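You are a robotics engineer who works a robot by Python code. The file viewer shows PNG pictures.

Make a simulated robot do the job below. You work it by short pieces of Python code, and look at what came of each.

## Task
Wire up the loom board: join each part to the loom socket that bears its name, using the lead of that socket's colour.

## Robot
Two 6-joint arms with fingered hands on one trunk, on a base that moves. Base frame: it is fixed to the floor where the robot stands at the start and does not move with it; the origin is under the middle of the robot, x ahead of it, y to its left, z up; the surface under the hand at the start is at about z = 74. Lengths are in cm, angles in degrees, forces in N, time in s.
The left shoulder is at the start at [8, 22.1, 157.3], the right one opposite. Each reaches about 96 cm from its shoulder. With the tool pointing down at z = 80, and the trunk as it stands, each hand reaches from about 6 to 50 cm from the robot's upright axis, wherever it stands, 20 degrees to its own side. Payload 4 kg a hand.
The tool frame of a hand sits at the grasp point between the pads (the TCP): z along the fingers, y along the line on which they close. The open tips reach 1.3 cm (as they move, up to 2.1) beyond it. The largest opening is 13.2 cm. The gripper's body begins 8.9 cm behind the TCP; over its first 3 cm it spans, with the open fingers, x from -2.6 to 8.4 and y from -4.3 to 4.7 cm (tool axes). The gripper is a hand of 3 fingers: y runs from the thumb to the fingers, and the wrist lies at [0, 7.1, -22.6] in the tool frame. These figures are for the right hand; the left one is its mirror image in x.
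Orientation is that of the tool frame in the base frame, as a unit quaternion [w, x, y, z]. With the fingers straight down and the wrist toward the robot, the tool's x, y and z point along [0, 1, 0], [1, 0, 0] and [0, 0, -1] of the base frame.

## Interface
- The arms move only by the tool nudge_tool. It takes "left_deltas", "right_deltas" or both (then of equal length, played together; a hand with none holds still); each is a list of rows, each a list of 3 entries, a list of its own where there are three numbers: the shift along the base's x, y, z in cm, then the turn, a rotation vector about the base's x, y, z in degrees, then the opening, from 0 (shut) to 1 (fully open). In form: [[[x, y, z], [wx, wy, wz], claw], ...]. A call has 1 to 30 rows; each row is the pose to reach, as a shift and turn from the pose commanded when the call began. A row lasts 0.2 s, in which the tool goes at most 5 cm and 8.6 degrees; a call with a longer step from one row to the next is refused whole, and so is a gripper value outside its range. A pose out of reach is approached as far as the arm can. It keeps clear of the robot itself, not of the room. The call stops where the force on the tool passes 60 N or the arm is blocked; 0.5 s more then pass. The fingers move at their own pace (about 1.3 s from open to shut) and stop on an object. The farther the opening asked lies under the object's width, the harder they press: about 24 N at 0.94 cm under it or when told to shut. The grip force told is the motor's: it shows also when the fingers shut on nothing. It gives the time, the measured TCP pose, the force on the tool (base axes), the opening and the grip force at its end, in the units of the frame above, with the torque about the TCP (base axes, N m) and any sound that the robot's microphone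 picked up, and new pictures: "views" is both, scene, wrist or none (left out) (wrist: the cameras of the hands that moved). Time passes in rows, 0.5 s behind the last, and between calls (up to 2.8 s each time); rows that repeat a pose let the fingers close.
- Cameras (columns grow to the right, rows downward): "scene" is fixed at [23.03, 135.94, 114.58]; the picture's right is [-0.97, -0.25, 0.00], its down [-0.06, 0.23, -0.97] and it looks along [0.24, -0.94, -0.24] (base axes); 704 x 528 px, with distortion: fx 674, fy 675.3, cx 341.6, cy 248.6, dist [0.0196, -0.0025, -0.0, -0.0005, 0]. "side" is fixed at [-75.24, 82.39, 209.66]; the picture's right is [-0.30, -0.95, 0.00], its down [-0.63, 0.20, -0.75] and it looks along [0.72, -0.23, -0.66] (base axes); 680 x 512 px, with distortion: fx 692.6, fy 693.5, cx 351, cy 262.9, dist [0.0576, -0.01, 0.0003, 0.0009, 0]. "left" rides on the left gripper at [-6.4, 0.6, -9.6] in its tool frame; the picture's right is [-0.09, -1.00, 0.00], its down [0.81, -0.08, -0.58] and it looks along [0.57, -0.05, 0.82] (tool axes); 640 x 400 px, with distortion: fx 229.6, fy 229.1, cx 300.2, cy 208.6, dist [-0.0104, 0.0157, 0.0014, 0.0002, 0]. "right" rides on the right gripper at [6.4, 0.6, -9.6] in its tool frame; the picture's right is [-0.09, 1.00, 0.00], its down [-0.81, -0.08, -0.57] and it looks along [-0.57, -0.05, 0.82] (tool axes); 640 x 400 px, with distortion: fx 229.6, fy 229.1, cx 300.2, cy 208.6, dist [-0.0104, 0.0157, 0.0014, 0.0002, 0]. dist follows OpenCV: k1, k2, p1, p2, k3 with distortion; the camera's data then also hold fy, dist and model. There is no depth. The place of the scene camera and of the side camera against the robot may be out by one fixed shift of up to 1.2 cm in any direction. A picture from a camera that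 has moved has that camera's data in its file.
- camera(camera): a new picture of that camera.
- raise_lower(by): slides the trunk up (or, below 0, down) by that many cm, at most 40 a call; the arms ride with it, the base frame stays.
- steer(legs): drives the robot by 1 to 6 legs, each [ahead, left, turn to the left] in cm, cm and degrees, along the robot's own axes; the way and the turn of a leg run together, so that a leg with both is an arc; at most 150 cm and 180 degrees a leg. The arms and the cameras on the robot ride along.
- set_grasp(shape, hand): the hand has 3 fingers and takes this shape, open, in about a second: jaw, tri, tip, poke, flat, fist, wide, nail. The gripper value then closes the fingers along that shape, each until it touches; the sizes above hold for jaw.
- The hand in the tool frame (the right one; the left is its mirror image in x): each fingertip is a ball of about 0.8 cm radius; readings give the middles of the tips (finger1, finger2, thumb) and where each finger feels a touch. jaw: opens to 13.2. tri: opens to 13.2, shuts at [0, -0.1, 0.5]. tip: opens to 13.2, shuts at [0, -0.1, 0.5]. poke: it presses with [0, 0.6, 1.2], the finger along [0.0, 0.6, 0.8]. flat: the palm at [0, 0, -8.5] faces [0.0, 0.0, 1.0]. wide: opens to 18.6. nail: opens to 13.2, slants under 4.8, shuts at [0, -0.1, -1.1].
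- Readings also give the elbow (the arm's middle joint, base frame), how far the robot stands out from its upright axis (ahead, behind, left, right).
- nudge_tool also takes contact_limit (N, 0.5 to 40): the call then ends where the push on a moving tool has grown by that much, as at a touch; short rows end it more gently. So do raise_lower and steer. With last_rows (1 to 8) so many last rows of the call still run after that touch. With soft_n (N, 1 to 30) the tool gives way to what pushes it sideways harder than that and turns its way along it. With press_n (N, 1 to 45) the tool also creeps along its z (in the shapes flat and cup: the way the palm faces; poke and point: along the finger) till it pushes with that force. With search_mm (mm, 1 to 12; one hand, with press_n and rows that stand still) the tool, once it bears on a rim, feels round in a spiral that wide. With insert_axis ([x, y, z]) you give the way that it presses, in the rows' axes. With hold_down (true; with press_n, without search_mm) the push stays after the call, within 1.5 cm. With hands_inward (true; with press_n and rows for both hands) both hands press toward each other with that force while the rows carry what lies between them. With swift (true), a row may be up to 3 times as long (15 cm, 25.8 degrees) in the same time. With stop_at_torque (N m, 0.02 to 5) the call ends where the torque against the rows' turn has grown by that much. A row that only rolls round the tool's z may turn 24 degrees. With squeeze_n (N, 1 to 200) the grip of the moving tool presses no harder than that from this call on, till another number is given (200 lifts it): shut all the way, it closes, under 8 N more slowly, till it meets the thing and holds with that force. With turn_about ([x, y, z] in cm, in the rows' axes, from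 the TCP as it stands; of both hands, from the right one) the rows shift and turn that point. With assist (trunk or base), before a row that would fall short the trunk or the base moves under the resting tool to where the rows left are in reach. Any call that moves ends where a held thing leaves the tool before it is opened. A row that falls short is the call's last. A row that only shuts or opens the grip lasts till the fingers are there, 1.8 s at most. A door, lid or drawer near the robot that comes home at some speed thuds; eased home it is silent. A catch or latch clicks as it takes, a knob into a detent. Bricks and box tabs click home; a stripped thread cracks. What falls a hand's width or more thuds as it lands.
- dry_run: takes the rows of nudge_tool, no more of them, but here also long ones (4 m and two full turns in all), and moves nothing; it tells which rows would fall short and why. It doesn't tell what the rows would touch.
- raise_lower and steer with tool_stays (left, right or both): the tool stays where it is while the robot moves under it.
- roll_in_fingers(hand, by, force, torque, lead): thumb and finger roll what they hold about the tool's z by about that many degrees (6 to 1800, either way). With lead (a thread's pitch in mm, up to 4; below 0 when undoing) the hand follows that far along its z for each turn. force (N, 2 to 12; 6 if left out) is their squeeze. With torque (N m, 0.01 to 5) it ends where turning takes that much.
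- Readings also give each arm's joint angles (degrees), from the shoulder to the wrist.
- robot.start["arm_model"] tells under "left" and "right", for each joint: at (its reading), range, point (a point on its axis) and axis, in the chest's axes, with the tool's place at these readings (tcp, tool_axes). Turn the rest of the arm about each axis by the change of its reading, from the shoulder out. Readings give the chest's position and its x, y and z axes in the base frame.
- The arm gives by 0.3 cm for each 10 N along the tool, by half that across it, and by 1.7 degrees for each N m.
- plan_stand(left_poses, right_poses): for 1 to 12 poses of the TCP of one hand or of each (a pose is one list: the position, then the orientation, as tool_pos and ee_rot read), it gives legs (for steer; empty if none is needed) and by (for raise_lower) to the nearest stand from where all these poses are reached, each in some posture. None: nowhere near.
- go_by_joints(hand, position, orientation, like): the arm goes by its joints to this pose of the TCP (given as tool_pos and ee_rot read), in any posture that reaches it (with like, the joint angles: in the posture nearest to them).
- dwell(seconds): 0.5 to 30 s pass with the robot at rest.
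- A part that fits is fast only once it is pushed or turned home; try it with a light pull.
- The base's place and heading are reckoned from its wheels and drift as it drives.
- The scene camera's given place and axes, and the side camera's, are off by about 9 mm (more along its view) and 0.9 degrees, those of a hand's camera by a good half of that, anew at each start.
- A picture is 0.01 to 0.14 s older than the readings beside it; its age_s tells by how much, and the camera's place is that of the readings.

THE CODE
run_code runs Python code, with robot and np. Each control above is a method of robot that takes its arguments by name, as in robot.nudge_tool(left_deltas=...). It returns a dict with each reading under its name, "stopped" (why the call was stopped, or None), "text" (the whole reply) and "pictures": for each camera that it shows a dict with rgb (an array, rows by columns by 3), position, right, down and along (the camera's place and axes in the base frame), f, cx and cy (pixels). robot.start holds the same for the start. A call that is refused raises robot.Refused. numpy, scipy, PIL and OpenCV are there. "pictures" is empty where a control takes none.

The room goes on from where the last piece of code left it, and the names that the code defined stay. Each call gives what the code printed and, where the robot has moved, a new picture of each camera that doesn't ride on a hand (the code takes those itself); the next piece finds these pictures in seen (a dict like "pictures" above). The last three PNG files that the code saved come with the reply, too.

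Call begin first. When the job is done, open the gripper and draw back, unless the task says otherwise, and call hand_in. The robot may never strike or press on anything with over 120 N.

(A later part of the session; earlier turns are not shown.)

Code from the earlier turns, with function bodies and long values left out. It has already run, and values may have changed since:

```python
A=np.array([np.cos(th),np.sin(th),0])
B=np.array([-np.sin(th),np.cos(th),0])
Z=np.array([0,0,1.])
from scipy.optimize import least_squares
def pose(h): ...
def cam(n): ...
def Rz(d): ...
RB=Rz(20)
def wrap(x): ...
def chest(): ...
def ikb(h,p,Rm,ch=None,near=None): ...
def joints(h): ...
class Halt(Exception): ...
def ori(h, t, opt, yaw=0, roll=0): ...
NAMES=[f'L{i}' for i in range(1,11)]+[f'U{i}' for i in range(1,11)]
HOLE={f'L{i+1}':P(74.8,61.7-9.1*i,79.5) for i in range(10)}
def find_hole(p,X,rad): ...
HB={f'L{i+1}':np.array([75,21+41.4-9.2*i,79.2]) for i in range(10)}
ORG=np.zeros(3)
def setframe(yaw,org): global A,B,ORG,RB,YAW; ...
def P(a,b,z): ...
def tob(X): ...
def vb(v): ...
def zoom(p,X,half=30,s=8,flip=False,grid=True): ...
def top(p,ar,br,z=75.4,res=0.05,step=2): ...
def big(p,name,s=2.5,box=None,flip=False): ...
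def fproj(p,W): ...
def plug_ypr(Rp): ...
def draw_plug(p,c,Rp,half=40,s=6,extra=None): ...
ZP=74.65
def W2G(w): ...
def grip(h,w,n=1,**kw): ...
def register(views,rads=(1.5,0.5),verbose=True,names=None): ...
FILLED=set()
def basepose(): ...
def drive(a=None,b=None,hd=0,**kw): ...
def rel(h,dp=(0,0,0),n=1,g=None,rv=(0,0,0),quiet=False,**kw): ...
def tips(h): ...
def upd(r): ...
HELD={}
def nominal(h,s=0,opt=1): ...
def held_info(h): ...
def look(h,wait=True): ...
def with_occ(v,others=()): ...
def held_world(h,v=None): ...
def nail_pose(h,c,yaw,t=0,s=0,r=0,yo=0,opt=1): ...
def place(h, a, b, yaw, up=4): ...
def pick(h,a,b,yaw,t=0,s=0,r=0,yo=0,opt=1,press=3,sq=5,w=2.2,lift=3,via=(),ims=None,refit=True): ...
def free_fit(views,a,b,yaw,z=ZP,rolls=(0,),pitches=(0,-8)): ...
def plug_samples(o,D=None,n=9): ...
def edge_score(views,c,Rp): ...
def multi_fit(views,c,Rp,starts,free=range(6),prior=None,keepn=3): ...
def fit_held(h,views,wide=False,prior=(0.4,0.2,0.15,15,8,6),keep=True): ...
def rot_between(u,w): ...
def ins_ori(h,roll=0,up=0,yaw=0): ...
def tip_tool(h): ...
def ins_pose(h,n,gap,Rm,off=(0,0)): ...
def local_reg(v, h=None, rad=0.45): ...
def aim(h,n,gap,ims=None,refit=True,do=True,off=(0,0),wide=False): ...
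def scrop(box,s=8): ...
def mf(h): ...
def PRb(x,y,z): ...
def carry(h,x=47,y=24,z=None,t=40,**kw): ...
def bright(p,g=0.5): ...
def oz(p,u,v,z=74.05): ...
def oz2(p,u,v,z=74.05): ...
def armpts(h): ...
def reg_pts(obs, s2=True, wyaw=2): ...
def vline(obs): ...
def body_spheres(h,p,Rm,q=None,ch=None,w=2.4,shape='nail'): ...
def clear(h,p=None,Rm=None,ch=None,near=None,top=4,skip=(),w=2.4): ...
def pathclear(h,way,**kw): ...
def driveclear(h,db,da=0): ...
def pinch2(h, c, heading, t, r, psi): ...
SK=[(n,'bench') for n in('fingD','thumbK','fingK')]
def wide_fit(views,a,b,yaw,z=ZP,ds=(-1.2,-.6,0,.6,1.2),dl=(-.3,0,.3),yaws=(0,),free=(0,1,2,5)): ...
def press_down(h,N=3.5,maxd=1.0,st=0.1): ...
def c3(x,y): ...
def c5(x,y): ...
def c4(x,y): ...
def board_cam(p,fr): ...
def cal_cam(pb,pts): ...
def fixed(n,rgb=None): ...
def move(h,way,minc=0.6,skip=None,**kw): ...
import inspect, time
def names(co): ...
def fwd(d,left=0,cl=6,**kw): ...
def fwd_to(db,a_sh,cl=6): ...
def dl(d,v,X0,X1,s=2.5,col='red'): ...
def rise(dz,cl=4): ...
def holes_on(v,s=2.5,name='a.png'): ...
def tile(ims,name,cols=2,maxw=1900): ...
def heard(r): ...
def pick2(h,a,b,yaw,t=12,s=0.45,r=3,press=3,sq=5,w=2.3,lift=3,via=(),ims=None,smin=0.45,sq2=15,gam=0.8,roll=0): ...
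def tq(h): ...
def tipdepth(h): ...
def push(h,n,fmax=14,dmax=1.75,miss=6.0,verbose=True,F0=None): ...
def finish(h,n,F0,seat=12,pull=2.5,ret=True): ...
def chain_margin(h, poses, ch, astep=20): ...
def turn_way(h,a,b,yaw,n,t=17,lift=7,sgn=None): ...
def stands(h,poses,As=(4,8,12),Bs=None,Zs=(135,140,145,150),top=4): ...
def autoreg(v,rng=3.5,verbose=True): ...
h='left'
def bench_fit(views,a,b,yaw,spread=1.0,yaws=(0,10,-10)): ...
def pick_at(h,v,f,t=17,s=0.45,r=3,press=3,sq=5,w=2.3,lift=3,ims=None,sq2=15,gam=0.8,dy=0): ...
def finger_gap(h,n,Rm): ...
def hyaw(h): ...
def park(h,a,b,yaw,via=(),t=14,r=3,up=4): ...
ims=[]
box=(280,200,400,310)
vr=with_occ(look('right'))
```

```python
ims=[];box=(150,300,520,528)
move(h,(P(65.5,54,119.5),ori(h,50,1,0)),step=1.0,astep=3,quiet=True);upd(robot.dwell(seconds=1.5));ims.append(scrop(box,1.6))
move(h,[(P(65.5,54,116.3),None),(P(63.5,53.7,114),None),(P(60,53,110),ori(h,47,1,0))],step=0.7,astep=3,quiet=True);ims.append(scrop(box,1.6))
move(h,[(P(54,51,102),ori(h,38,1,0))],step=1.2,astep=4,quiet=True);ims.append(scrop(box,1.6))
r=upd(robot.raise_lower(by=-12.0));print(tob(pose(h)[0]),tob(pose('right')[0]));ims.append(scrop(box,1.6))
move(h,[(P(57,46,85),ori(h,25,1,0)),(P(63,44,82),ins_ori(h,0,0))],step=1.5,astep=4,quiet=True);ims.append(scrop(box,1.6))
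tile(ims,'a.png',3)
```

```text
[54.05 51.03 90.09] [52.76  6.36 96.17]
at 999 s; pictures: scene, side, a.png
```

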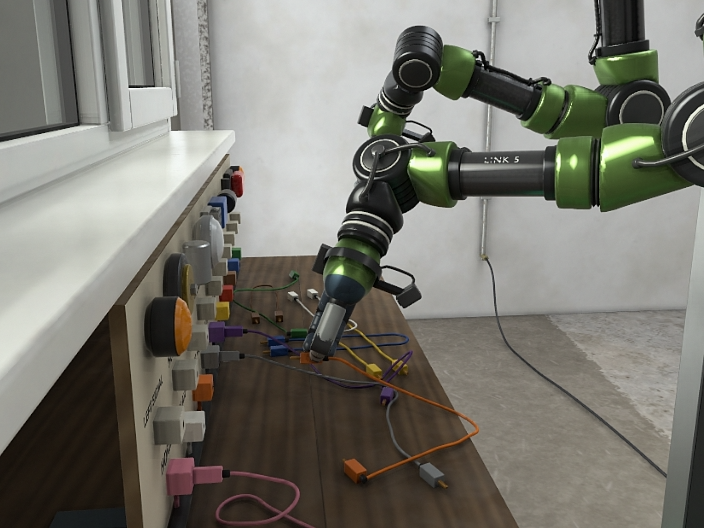

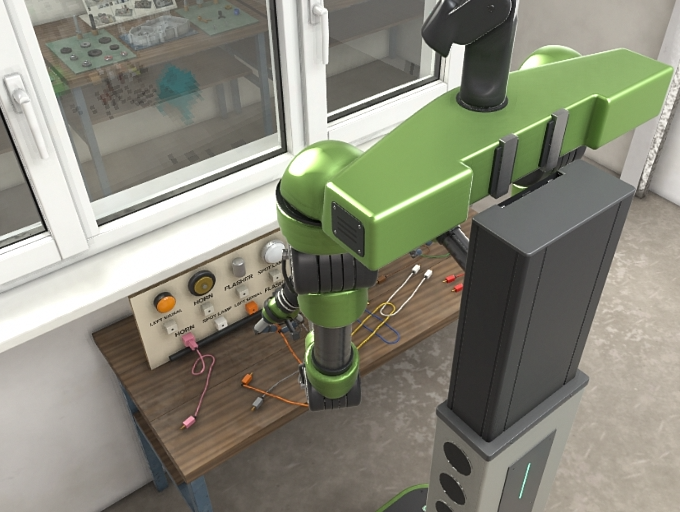

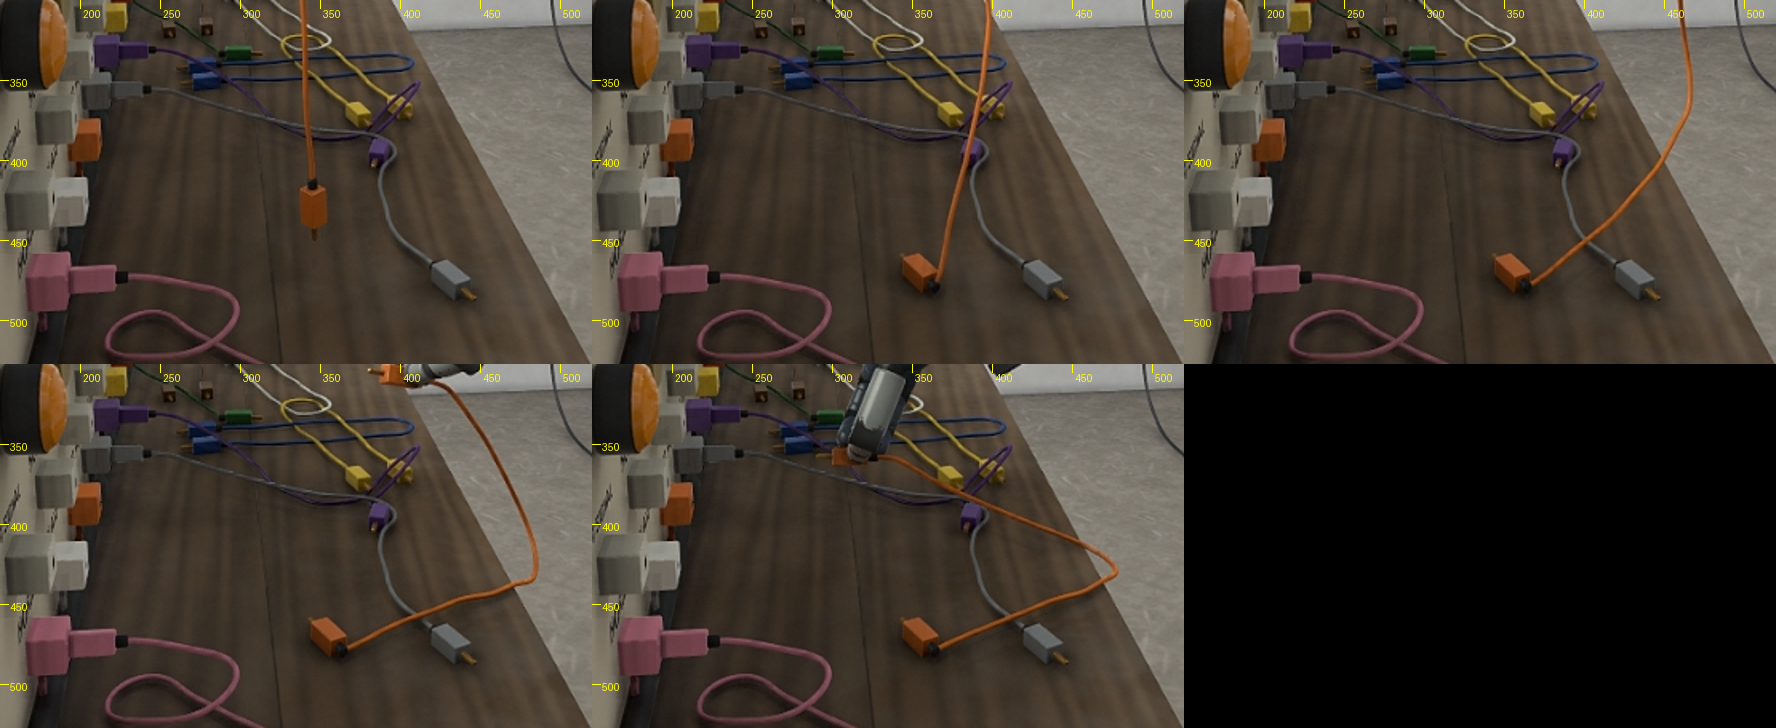

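```python
def choose_ins(h,n,rolls=(0,-8,8)):
    best=None
    for up in (0,2,4,6,8):
        for ro in rolls:
            Rm=ins_ori(h,ro,up);p,_=ins_pose(h,n,-1.2,Rm);q,m=ikb(h,p,Rm,None,joints(h))
            if q is None or m<6: continue
            cl=dict(clear(h,p,Rm,skip=SK,top=12));cp_=min([v for k,v in cl.items() if k[1] in('parts','sill')]+[9])
            if best is None or cp_>best[0]+0.25: best=(cp_,up,ro,m,Rm)
        if best and best[0]>=0.2: break
    if best is None: raise Halt('socket not in reach')
    print('  ins: clear %.1f up %d roll %d margin %.0f'%best[:4],'finger',finger_gap(h,n,best[4])[0]);return best[4]
def line_up(h,n,ims,wide=False,reg=True):
    v=with_occ(look(h))
    if reg: register([v],(0.6,0.4))
    fit_held(h,[v],wide=wide)
    Rm=choose_ins(h,n);p3,_=ins_pose(h,n,3.0,Rm)
    move(h,[(p3-2.5*A+0.7*Z,Rm),(p3,Rm)],step=2,astep=6,quiet=True)
    e,v=aim(h,n,2.0,ims)
    e,v=aim(h,n,0.6,ims)
    return e
def plug_in(h,n,ims,wide=False,reg=True):
    e=line_up(h,n,ims,wide,reg)
    if np.abs(e[1:]).max()>0.3: raise Halt('aim unsteady')
    res,F0=push(h,n,verbose=False,fmax=16);print(' ',n,res)
    if res=='home': finish(h,n,F0)
    v=look(h);ims.append(zoom(v,HOLE[n],55,5));return res,F0
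ims=[]
try: res,F0=plug_in(h,'L3',ims)
finally: tile(ims,'a.png',3)
```

```text
register: n 4 med px 0.19 inl 4 dyaw -0.09 shift [-0.08  0.04 -0.04] ORGz 0.01
  (2nd c_tool [ 0.25 -0.18 -0.31] yaw 10.2 pin-up -18.9 roll 25.7 tip_tool [ 2.58 -0.59  0.5 ] s 0.564
  held c_tool [ 0.25 -0.17 -0.31] yaw 10.1 pin-up -18.9 roll 26.0 tip_tool [ 2.58 -0.59  0.51] s 0.566
  ins: clear 0.6 up 0 roll 0 margin 33 finger 0.03
  (2nd c_tool [ 0.23 -0.18 -0.3 ] yaw 10.2 pin-up -19.3 roll 25.1 tip_tool [ 2.55 -0.6   0.53] s 0.575
  held c_tool [ 0.22 -0.18 -0.3 ] yaw 10.0 pin-up -19.4 roll 25.9 tip_tool [ 2.55 -0.59  0.53] s 0.576
  holes ['L3'] shift [ 0.   -0.02  0.01] res 0.0
  hole-tip [2.89 0.07 0.14] plug ypr [-0.34 -0.64 22.52]
  (2nd c_tool [ 0.21 -0.18 -0.3 ] yaw 9.5 pin-up -20.1 roll 25.1 tip_tool [ 2.52 -0.57  0.56] s 0.556
  held c_tool [ 0.21 -0.18 -0.3 ] yaw 9.7 pin-up -20.0 roll 25.3 tip_tool [ 2.52 -0.57  0.56] s 0.56
  holes ['L3'] shift [0.   0.05 0.  ] res 0.1
  hole-tip [ 2.2   0.03 -0.07] plug ypr [-0.67 -1.26 22.09]
   d 1.17 F [-10.5  -0.4   1.6] T [-0.01 -0.02  0.02] 
  L3 home
  seat d 1.18 F [-12.8  -2.3   1.8]; pull d 1.01 F [ 4.4 -2.1  0.8]
at 1033 s; pictures: scene, side, a.png
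```

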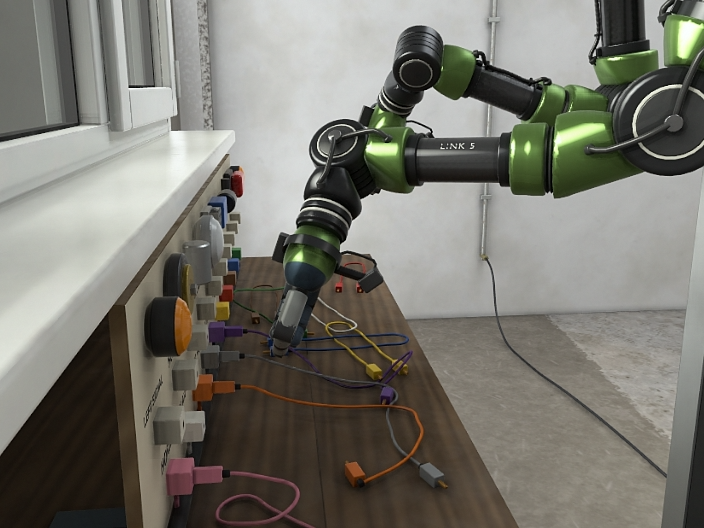

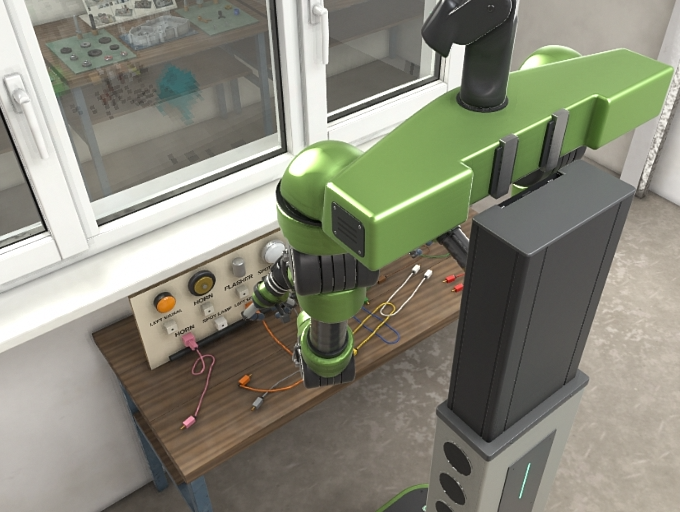

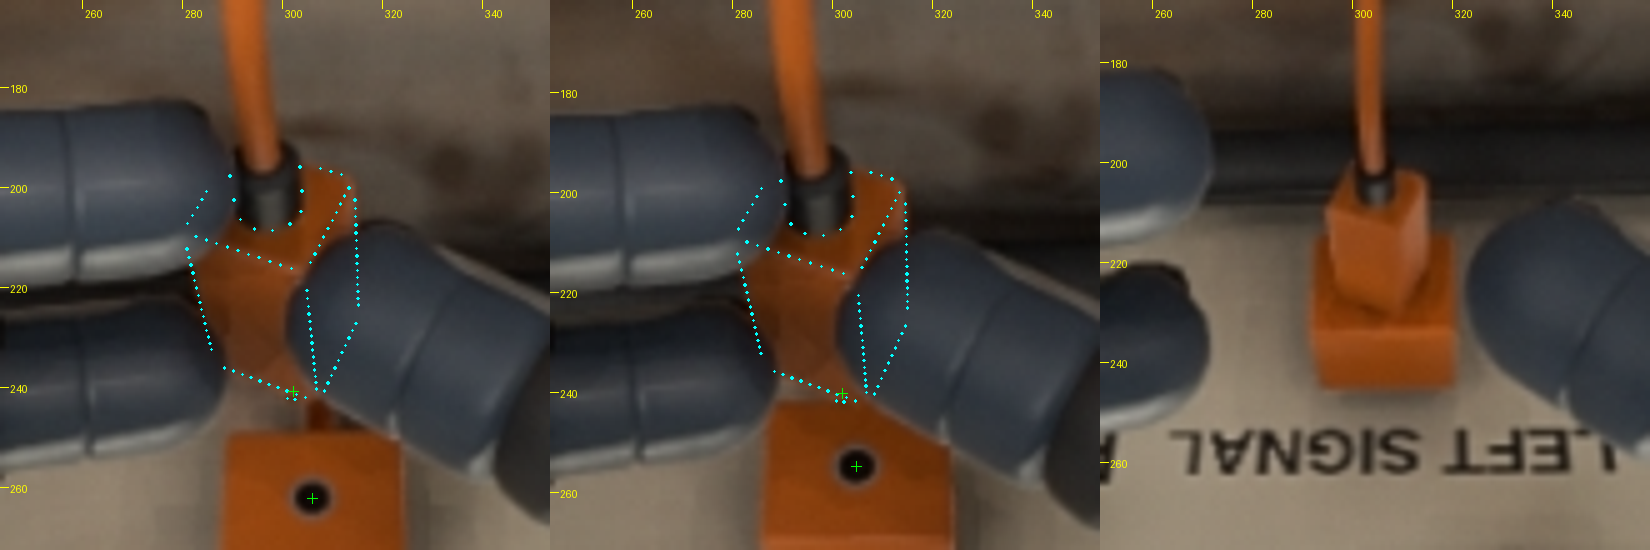

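```python
def search_fit(v,a,b,yaw,rng=1.5,yr=30):
    c=[];R_={dy:RB@Rz(yaw+dy) for dy in np.arange(-yr,yr+1,10)}
    for dy,Rp in R_.items():
        for da in np.arange(-rng,rng+.01,0.3):
            for db in np.arange(-rng,rng+.01,0.3):
                try: c.append((edge_score([v],P(a+da,b+db,ZP),Rp),a+da,b+db,yaw+dy))
                except Exception: pass
    c.sort(reverse=True);best=None
    for s_,a_,b_,y_ in c[:25]:
        r_=multi_fit([v],P(a_,b_,ZP),RB@Rz(y_),[(0,0,0,0,0,0)],free=(0,1,5))
        if r_ and (best is None or r_[0]['s']>best['s']): best=r_[0]
    f=bench_fit([v],*tob(best['c'])[:2],plug_ypr(best['R'])[0],yaws=(0,))
    if best['s']>f['s']: f=best;f['yaw']=plug_ypr(f['R'])[0]
    f['yaw']=yaw+wrap(f['yaw']-yaw)
    print('  found',tob(f['c']),round(f['yaw'],1),'s',f['s']);return f
t0=time.time()
move(h,[(P(63,50,86),ori(h,15,1,-25)),(P(60,57,80),ori(h,15,1,-62))],step=3,quiet=True)
v=with_occ(bright(look(h),0.8));f=search_fit(v,60.2,57,-65);print(time.time()-t0)
ims=[draw_plug(v,f['c'],f['R'],50,4)];a,b,_=tob(f['c'])
try:
    if f['s']>0.6: f=pick2(h,a,b,f['yaw'],t=15,s=0.5,r=0,ims=ims,smin=0.6)
finally: tile(ims,'a.png',3)
```

```text
found [59.66 56.73 74.65] -75.2 s 0.782
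13.687515258789062
  bench fit [59.69 56.63 74.65] -75.4 s 0.82
  z plan 74.12 74.15 74.01 73.99 w 1.24
  expect c_tool [ 0.52 -0.04 -0.46] yaw -0.0 pin-up -15.0 roll 0.2 tip_tool [ 2.93 -0.04  0.19]
   tips [[-1.17, 1.3, -1.0], [1.24, 1.24, -1.09], [0.02, -1.25, -1.35]] touch [[-0.9, 0.79, -1.21], [1.01, 0.62, -1.08], [0.05, -0.48, -1.16]] w 0.89 gf 10.2
  (2nd c_tool [ 0.1   0.05 -0.96] yaw 3.9 pin-up -6.8 roll 4.5 tip_tool [ 2.58 -0.12 -0.67] s 0.555
  held c_tool [ 0.08  0.04 -0.98] yaw 4.0 pin-up -6.9 roll 4.8 tip_tool [ 2.56 -0.13 -0.68] s 0.565
at 1046 s; pictures: scene, side, a.png
```

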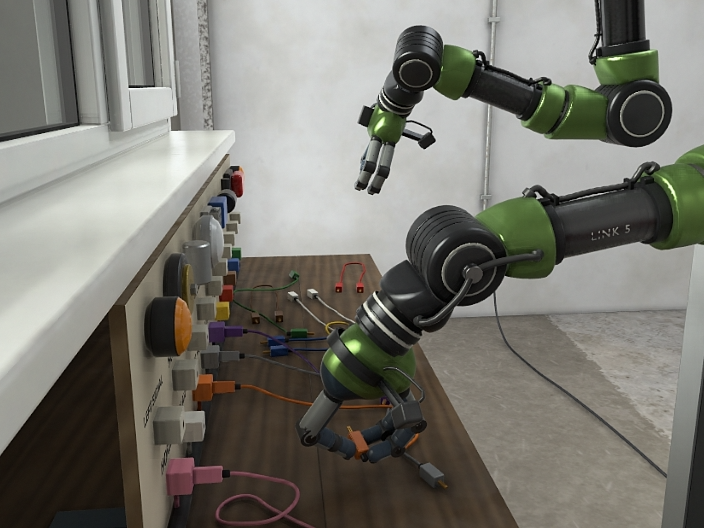

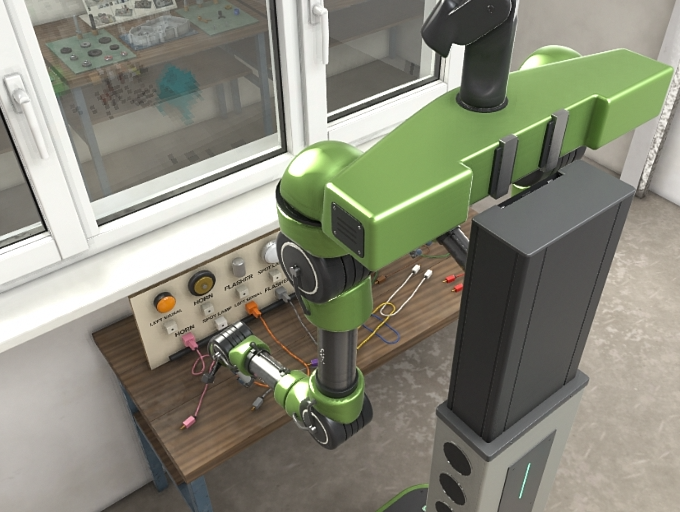

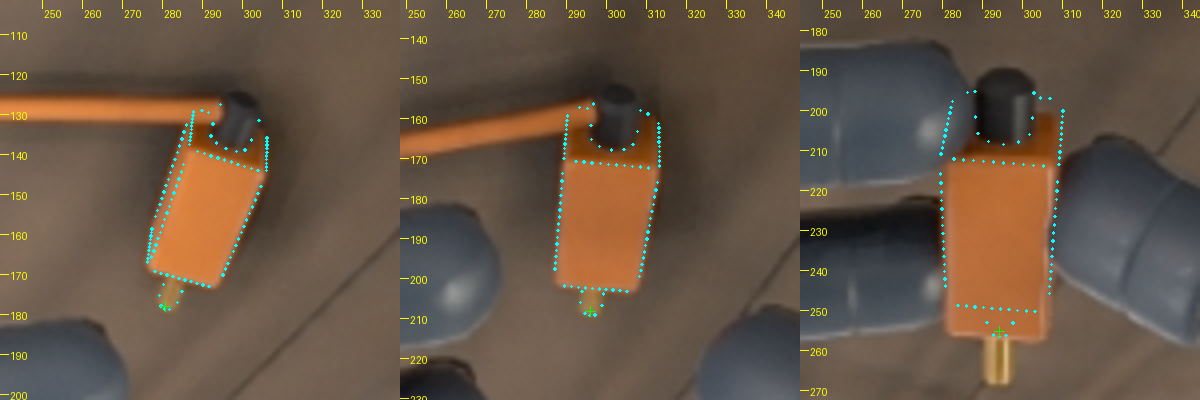

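```python
gp,gR=nail_pose(h,P(62,56,ZP),15,10,0.5,0)
move(h,[(P(61,56.5,78),ori(h,12,1,-30)),(gp+3*Z,gR),(gp+0.9*Z,gR)],step=2,astep=6,quiet=True)
move(h,(gp-0.1*Z,gR),step=0.2,contact_limit=2.5,quiet=True,minc=0.2)
grip(h,2.3);rel(h,(0,0,3),3,quiet=True);HELD.pop(h,None)
v=with_occ(bright(look(h),0.8));f=search_fit(v,62,56,15,0.9,20)
ims=[draw_plug(v,f['c'],f['R'],50,4)];a,b,_=tob(f['c'])
try:
    if f['s']>0.6: f=pick2(h,a,b,f['yaw'],t=16,s=0.5,r=0,ims=ims,smin=0.6)
finally: tile(ims,'a.png',3)
```

```text
found [63.64 55.04 74.65] -14.2 s 0.403
at 1055 s; pictures: scene, side, a.png
```

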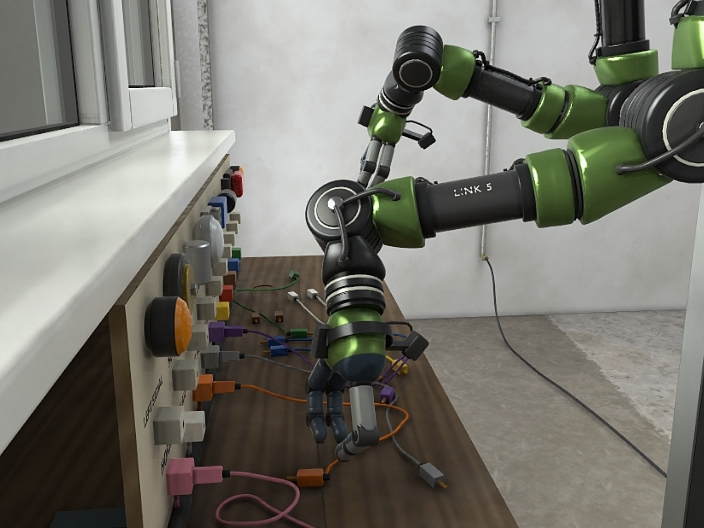

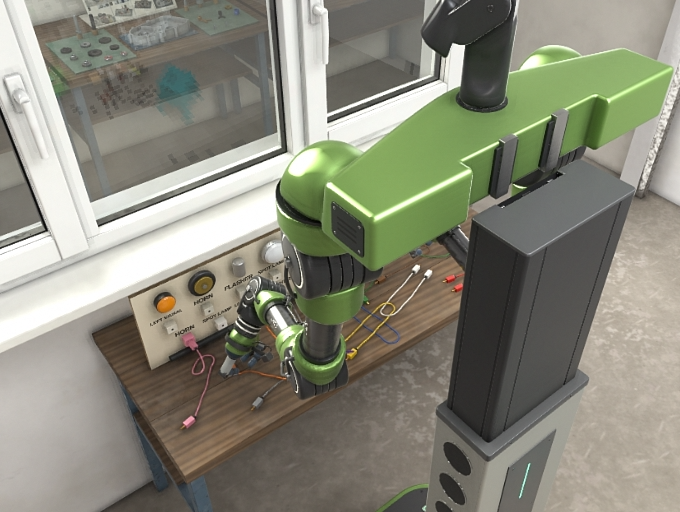

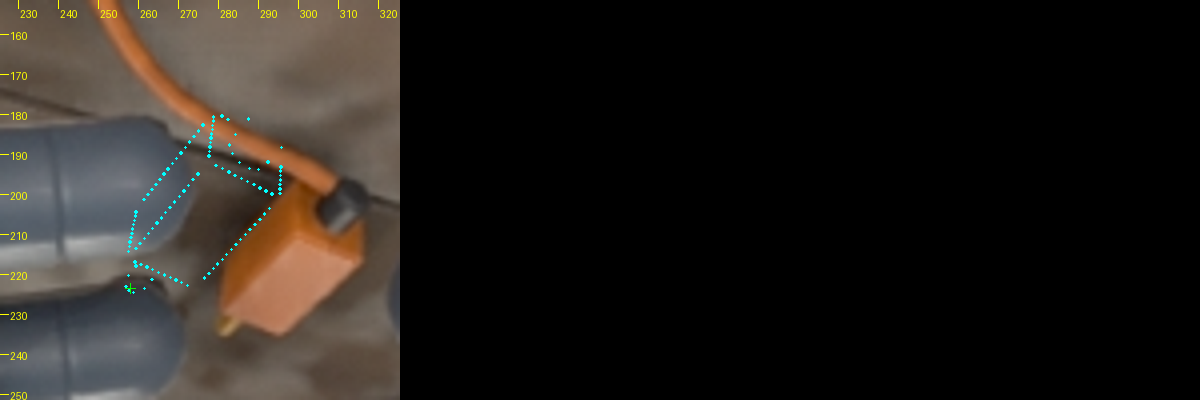

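```python
f=search_fit(v,64.6,56.8,-15,0.6,10);a,b,_=tob(f['c']);yaw=f['yaw']
def tuck(h,z=None):
    p=tob(pose(h)[0]);up=[(P(min(p[0],58),p[1],max(p[2],88)),None)] if p[2]<88 or p[0]>58 else []
    move(h,up+[(PRb(40,32 if h=='left' else -32,chest()[0][2]-50 if z is None else z),ori(h,20,1,0))],step=3.5,quiet=True)
tuck('left')
print(stands('right',turn_way('right',a,b,yaw,'U1'),As=(10,),Zs=(142,146),top=6))
drive(10,68,0)
h='right';move(h,(P(54,54,90),ori(h,15,1,0)),step=3,quiet=True)
v=with_occ(look(h));autoreg(v);print(basepose())
ims=[]
try: f=pick2(h,a,b,yaw,t=16,s=0.5,r=0,ims=ims,smin=0.6)
finally: tile(ims+[big(v,None,1)],'a.png',3)
```

```text
found [64.41 56.77 74.65] -12.5 s 0.618
[(39.4, 10, 113.0, 142), (38.6, 10, 105.0, 146), (35.3, 10, 105.0, 142), (34.2, 10, 98.0, 146), (29.1, 10, 98.0, 142), (26.4, 10, 90.0, 146)]
base [ 9.9 66.9  1. ] None
coarse 0.244 0 [ 0.1 -0.7  0. ]
register: n 6 med px 0.12 inl 6 dyaw 0.03 shift [-0.18  0.02  0.1 ] ORGz 0.11
(np.float64(9.950824275619672), np.float64(67.6465912078138), np.float64(0.9210339720506049))
  bench fit [64.26 56.88 74.65] -10.4 s 0.64
  z plan 74.15 74.14 74.03 74.0 w 0.89
  expect c_tool [-0.33 -0.14 -0.62] yaw 0.5 pin-up -16.0 roll -0.2 tip_tool [-2.73 -0.12  0.07]
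   tips [[1.11, 1.31, -1.1], [-1.16, 1.24, -1.07], [0.03, -1.3, -1.33]] touch [[0.85, 0.79, -1.1], [-1.1, 0.66, -0.99], [-0.02, -0.65, -1.27]] w 0.82 gf 10.5
  (2nd c_tool [-0.26  0.04 -0.69] yaw -6.4 pin-up -18.1 roll -7.3 tip_tool [-2.62 -0.23  0.09] s 0.666
  held c_tool [-0.27  0.03 -0.67] yaw -6.4 pin-up -18.0 roll -7.4 tip_tool [-2.63 -0.23  0.11] s 0.676
at 1073 s; pictures: scene, side, a.png
```

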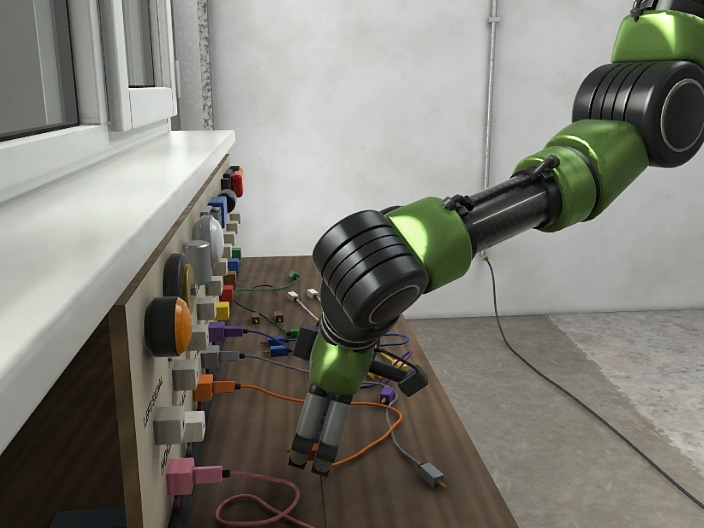

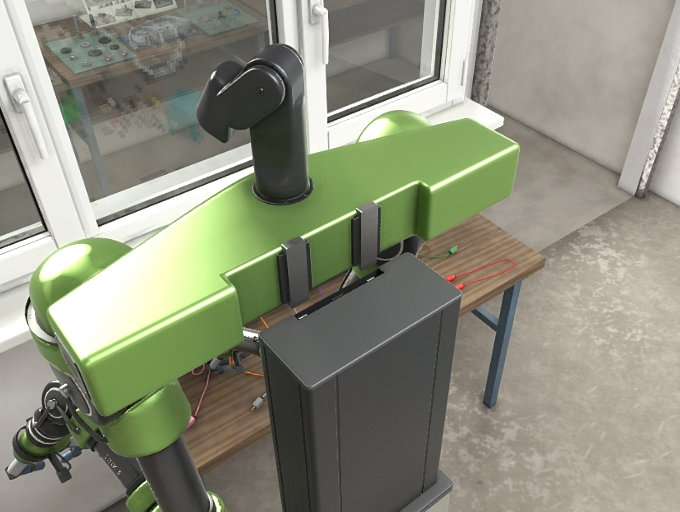

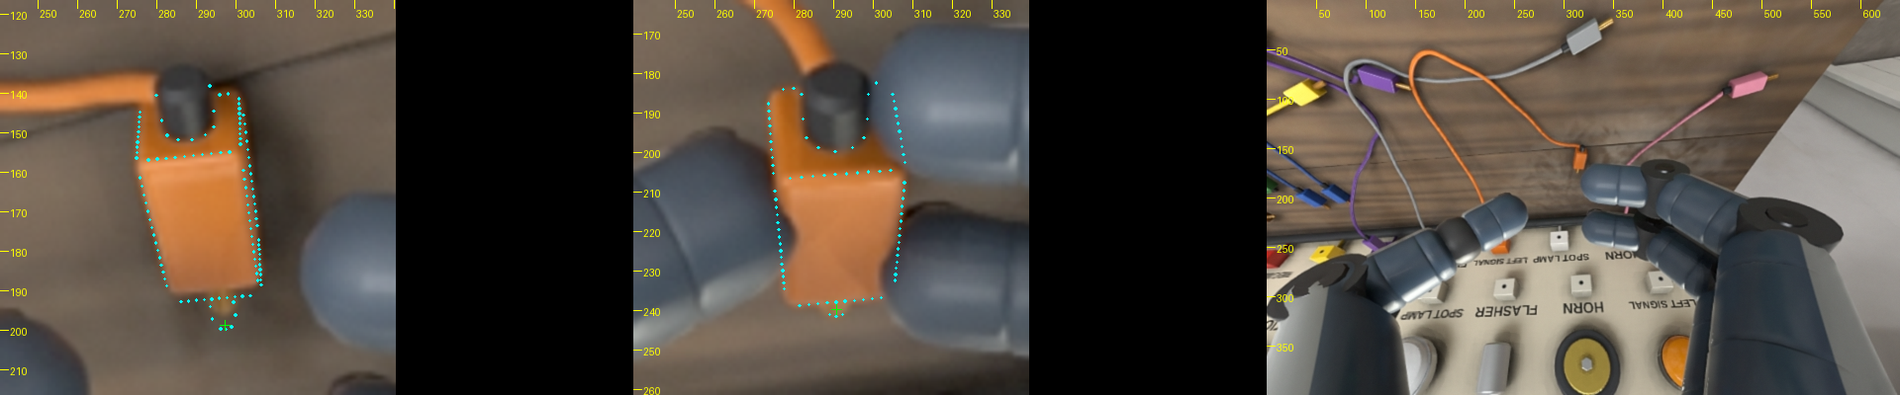

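```python
move(h,[(P(63,58,82),None),(P(63,64,88),ins_ori(h,0,0))],step=2,astep=6,quiet=True)
ims=[]
try: res,F0=plug_in(h,'U1',ims)
finally:
    if ims: tile(ims,'a.png',3)
```

```text
register: too few holes 2
  (2nd c_tool [-0.27  0.03 -0.68] yaw -7.1 pin-up -18.2 roll -8.2 tip_tool [-2.62 -0.26  0.11] s 0.696
  held c_tool [-0.26  0.03 -0.68] yaw -7.1 pin-up -18.3 roll -8.1 tip_tool [-2.62 -0.26  0.1 ] s 0.696
  ins: clear 0.2 up 0 roll 0 margin 29 finger -0.08
  (2nd c_tool [-0.32  0.   -0.6 ] yaw -5.7 pin-up -19.3 roll -6.7 tip_tool [-2.67 -0.23  0.23] s 0.661
  held c_tool [-0.32  0.   -0.6 ] yaw -5.8 pin-up -19.4 roll -7.1 tip_tool [-2.67 -0.24  0.23] s 0.665
  holes ['L2', 'U1'] shift [-0.19  0.01 -0.21] res 0.2
  hole-tip [ 2.79 -0.08 -0.05] plug ypr [ 1.55 -1.1  -5.27]
  (2nd c_tool [-0.33  0.01 -0.6 ] yaw -5.5 pin-up -19.2 roll -6.2 tip_tool [-2.68 -0.22  0.22] s 0.669
  held c_tool [-0.35  0.   -0.57] yaw -5.7 pin-up -19.0 roll -6.4 tip_tool [-2.7  -0.23  0.25] s 0.676
  holes ['L2', 'U1'] shift [-0.06  0.02 -0.14] res 0.8
  hole-tip [ 2.   -0.04 -0.05] plug ypr [ 1.64 -0.64 -4.79]
   d 1.27 F [-9.  -0.4  1.1] T [ 0.02 -0.07 -0.01] 
  U1 home
  seat d 1.37 F [-13.8   0.7   1.5]; pull d 1.23 F [ 3.3  0.6 -0.5]
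at 1110 s; pictures: scene, side, a.png
```

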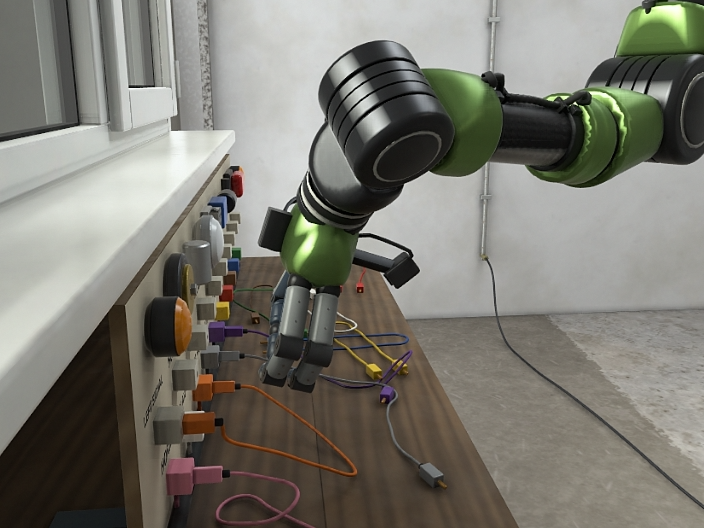

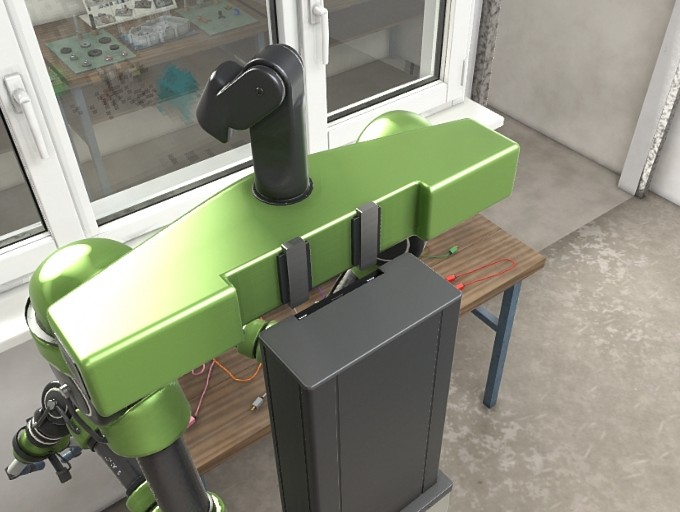

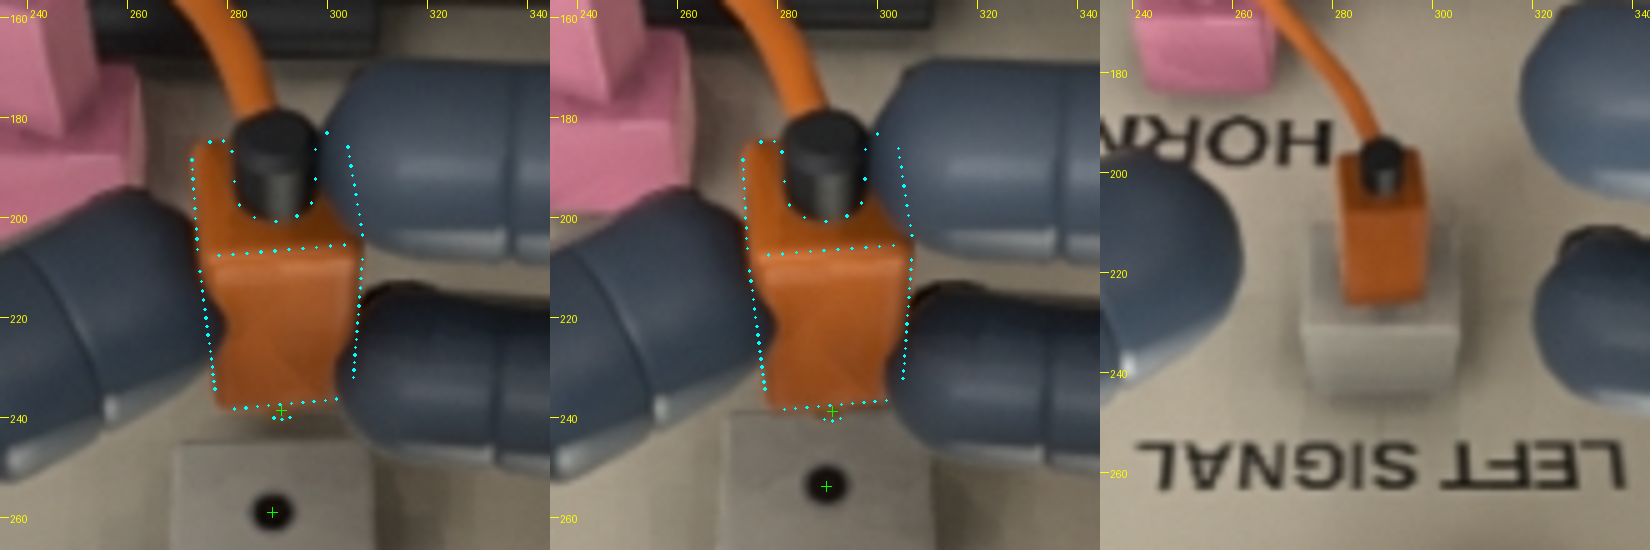

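```python
move(h,(P(55,58,92),ori(h,12,1,10)),step=3,quiet=True)
v=with_occ(look(h));register([v],(0.6,0.4))
tile([big(v,None,1.5),top(v,(46,76),(28,78),74.6,0.053,4)],'a.png')
def turn_way(h,a,b,yaw,n,t=16,lift=7):
    gp,gR=nail_pose(h,P(a,b,ZP),yaw,t,0.5,0);W=[(gp,gR),(gp+3*Z,gR)]
    hb=HB[n];k=max(1,int(np.ceil(abs(yaw)/45)))
    for i in range(1,k+1):
        u=i/k;W.append((P(min(a,62)*(1-u)+62*u,b*(1-u)+hb[1]*u,78*(1-u)+(hb[2]+2)*u),ori(h,t,1,yaw*(1-u))))
    W+=[(P(73.4,hb[1],hb[2]-0.6),ori(h,20,1,0))]
    return W
for hh in ('right','left'): print(hh,stands(hh,turn_way(hh,52,57,115,'U3'),As=(10,),Zs=(140,146,152),top=5))
```

```text
register: too few holes 1
right [(7.9, 10, 43.0, 146), (0.6, 10, 43.0, 140), (0.3, 10, 51.0, 140)]
left [(5.3, 10, 22.0, 152), (3.4, 10, 7.0, 146), (2.3, 10, 29.0, 152), (1.2, 10, 37.0, 152), (0.4, 10, -1.0, 140)]
at 1112 s; pictures: scene, side, a.png
```

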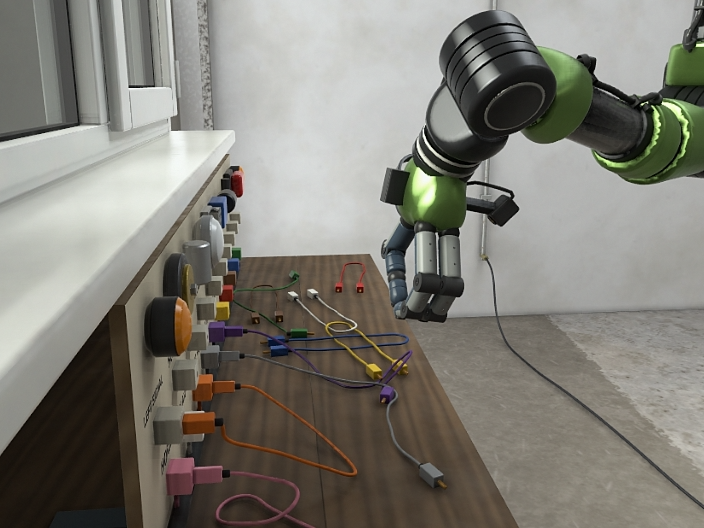

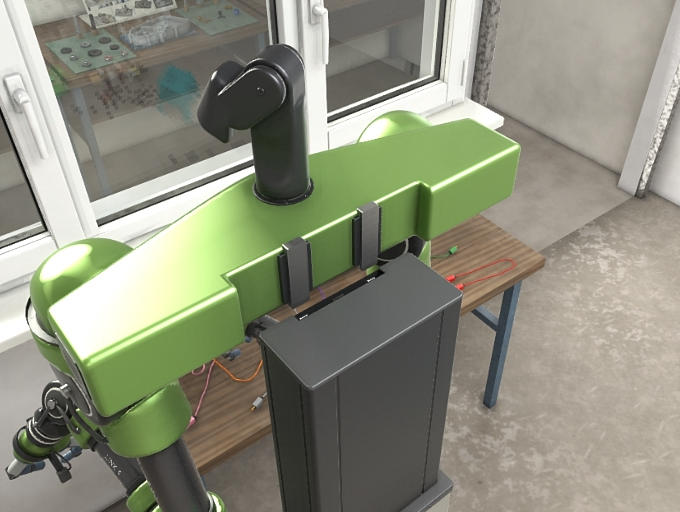

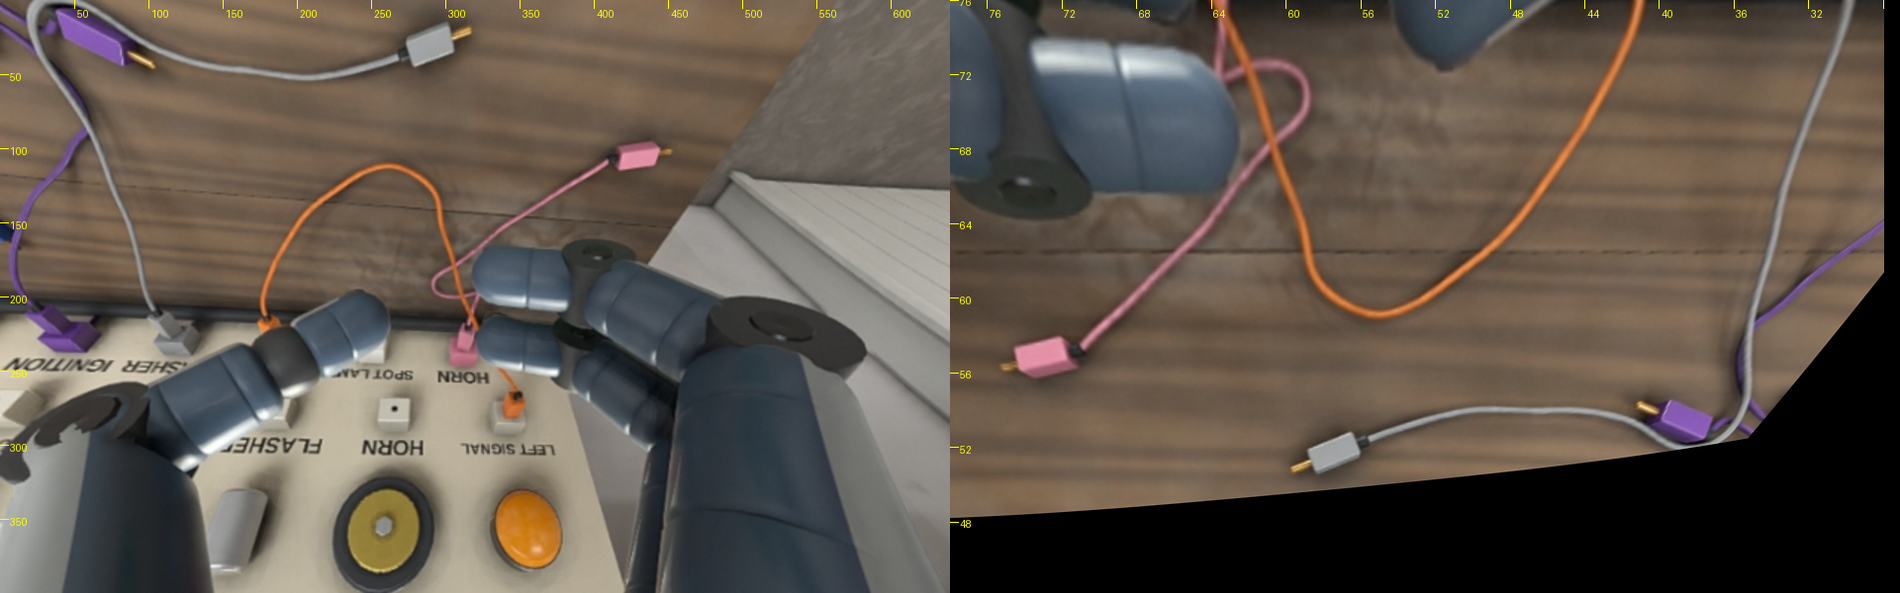

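```python
_drive=drive
def drive(a=None,b=None,hd=0,**kw):
    a0,b0,h0=basepose();_drive(a,b0+(b-b0)/1.01 if b is not None else None,hd,**kw);a1,b1,h1=basepose()
    setframe(YAW,ORG-0.027*(b1-b0)*B)
def register(views,rads=(1.5,0.5),verbose=True,names=None,nmin=1):
    y0,o0=YAW,ORG.copy();piv=P(75,tob(views[0]['position'])[1],0)
    for rad in rads:
        O=[]
        for v in views:
            for n in (names or NAMES):
                if n in FILLED: continue
                if v.get('occ') and v['occ'](HOLE[n][None]).any(): continue
                d=(HOLE[n]-v['position'])@v['along']
                f_=find_hole(v,HOLE[n],max(2.5,rad*230/max(d,5)))
                if f_: O.append((v,n,np.array(f_)))
        if len(O)<nmin: print('register: too few holes',len(O));setframe(y0,o0);return None
        def tf(x): return YAW+x[0],piv+Rz(x[0])@(ORG-piv)+x[1:]
        def res(x):
            yw,og=tf(x);Rm=Rz(yw)
            return np.concatenate([(fproj(v,og+Rm@HB[n])[0]-uv)/0.3 for v,n,uv in O]+[[(yw-y0)/0.5,x[1]/1,x[2]/1,(og[2]-0.0)/0.04]])
        s=least_squares(res,np.zeros(4),loss='soft_l1');s=least_squares(res,s.x,loss='cauchy')
        setframe(*tf(s.x));rr=np.linalg.norm(s.fun[:-4].reshape(-1,2),axis=1)*0.3
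    sh=vb(P(*((piv-o0)@Rz(y0)))-piv)
    if verbose: print('register:',[n for _,n,_ in O],'med px',np.median(rr).round(2),'inl',int((rr<0.8).sum()),'dyaw',round(YAW-y0,2),'shift',sh,'ORGz',ORG[2].round(2))
    return len(O)
move(h,(P(54,66,92),ori(h,14,1,20)),step=3,quiet=True)
drive(10,43,0)
v=with_occ(look(h));register([v],(1.0,0.4));print(basepose())
ims=[]
try: f=pick2(h,51.7,57.4,113,t=16,s=0.5,r=0,ims=ims,smin=0.6,via=[(P(52,52,85),ori(h,16,1,75))])
finally: tile(ims+[holes_on(v,1,None)],'a.png',3)
```

```text
base [ 9.7 44.3  0.9] None
register: ['L6', 'U2', 'U3'] med px 0.08 inl 3 dyaw -0.12 shift [-0.16 -0.13 -0.09] ORGz 0.02
(np.float64(9.832709159963528), np.float64(43.70907683184738), np.float64(1.0367491132416902))
  bench fit [51.65 57.16 74.65] 111.9 s 0.817
  z plan 74.15 74.1 74.11 74.01 w 1.02
  expect c_tool [-0.13  0.02 -0.64] yaw -0.2 pin-up -16.1 roll -0.1 tip_tool [-2.53  0.01  0.06]
   tips [[1.18, 1.33, -1.08], [-1.18, 1.22, -1.08], [0.01, -1.19, -1.27]] touch [[0.77, 0.8, -1.11], [-1.12, 0.57, -0.96], [-0.12, -0.66, -1.26]] w 0.92 gf 11.2
  (2nd c_tool [-0.25  0.06 -0.69] yaw -6.9 pin-up -14.5 roll -9.2 tip_tool [-2.65 -0.23 -0.07] s 0.557
  held c_tool [-0.21  0.07 -0.75] yaw -7.0 pin-up -15.0 roll -9.6 tip_tool [-2.61 -0.23 -0.1 ] s 0.558
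at 1128 s; pictures: scene, side, a.png
```

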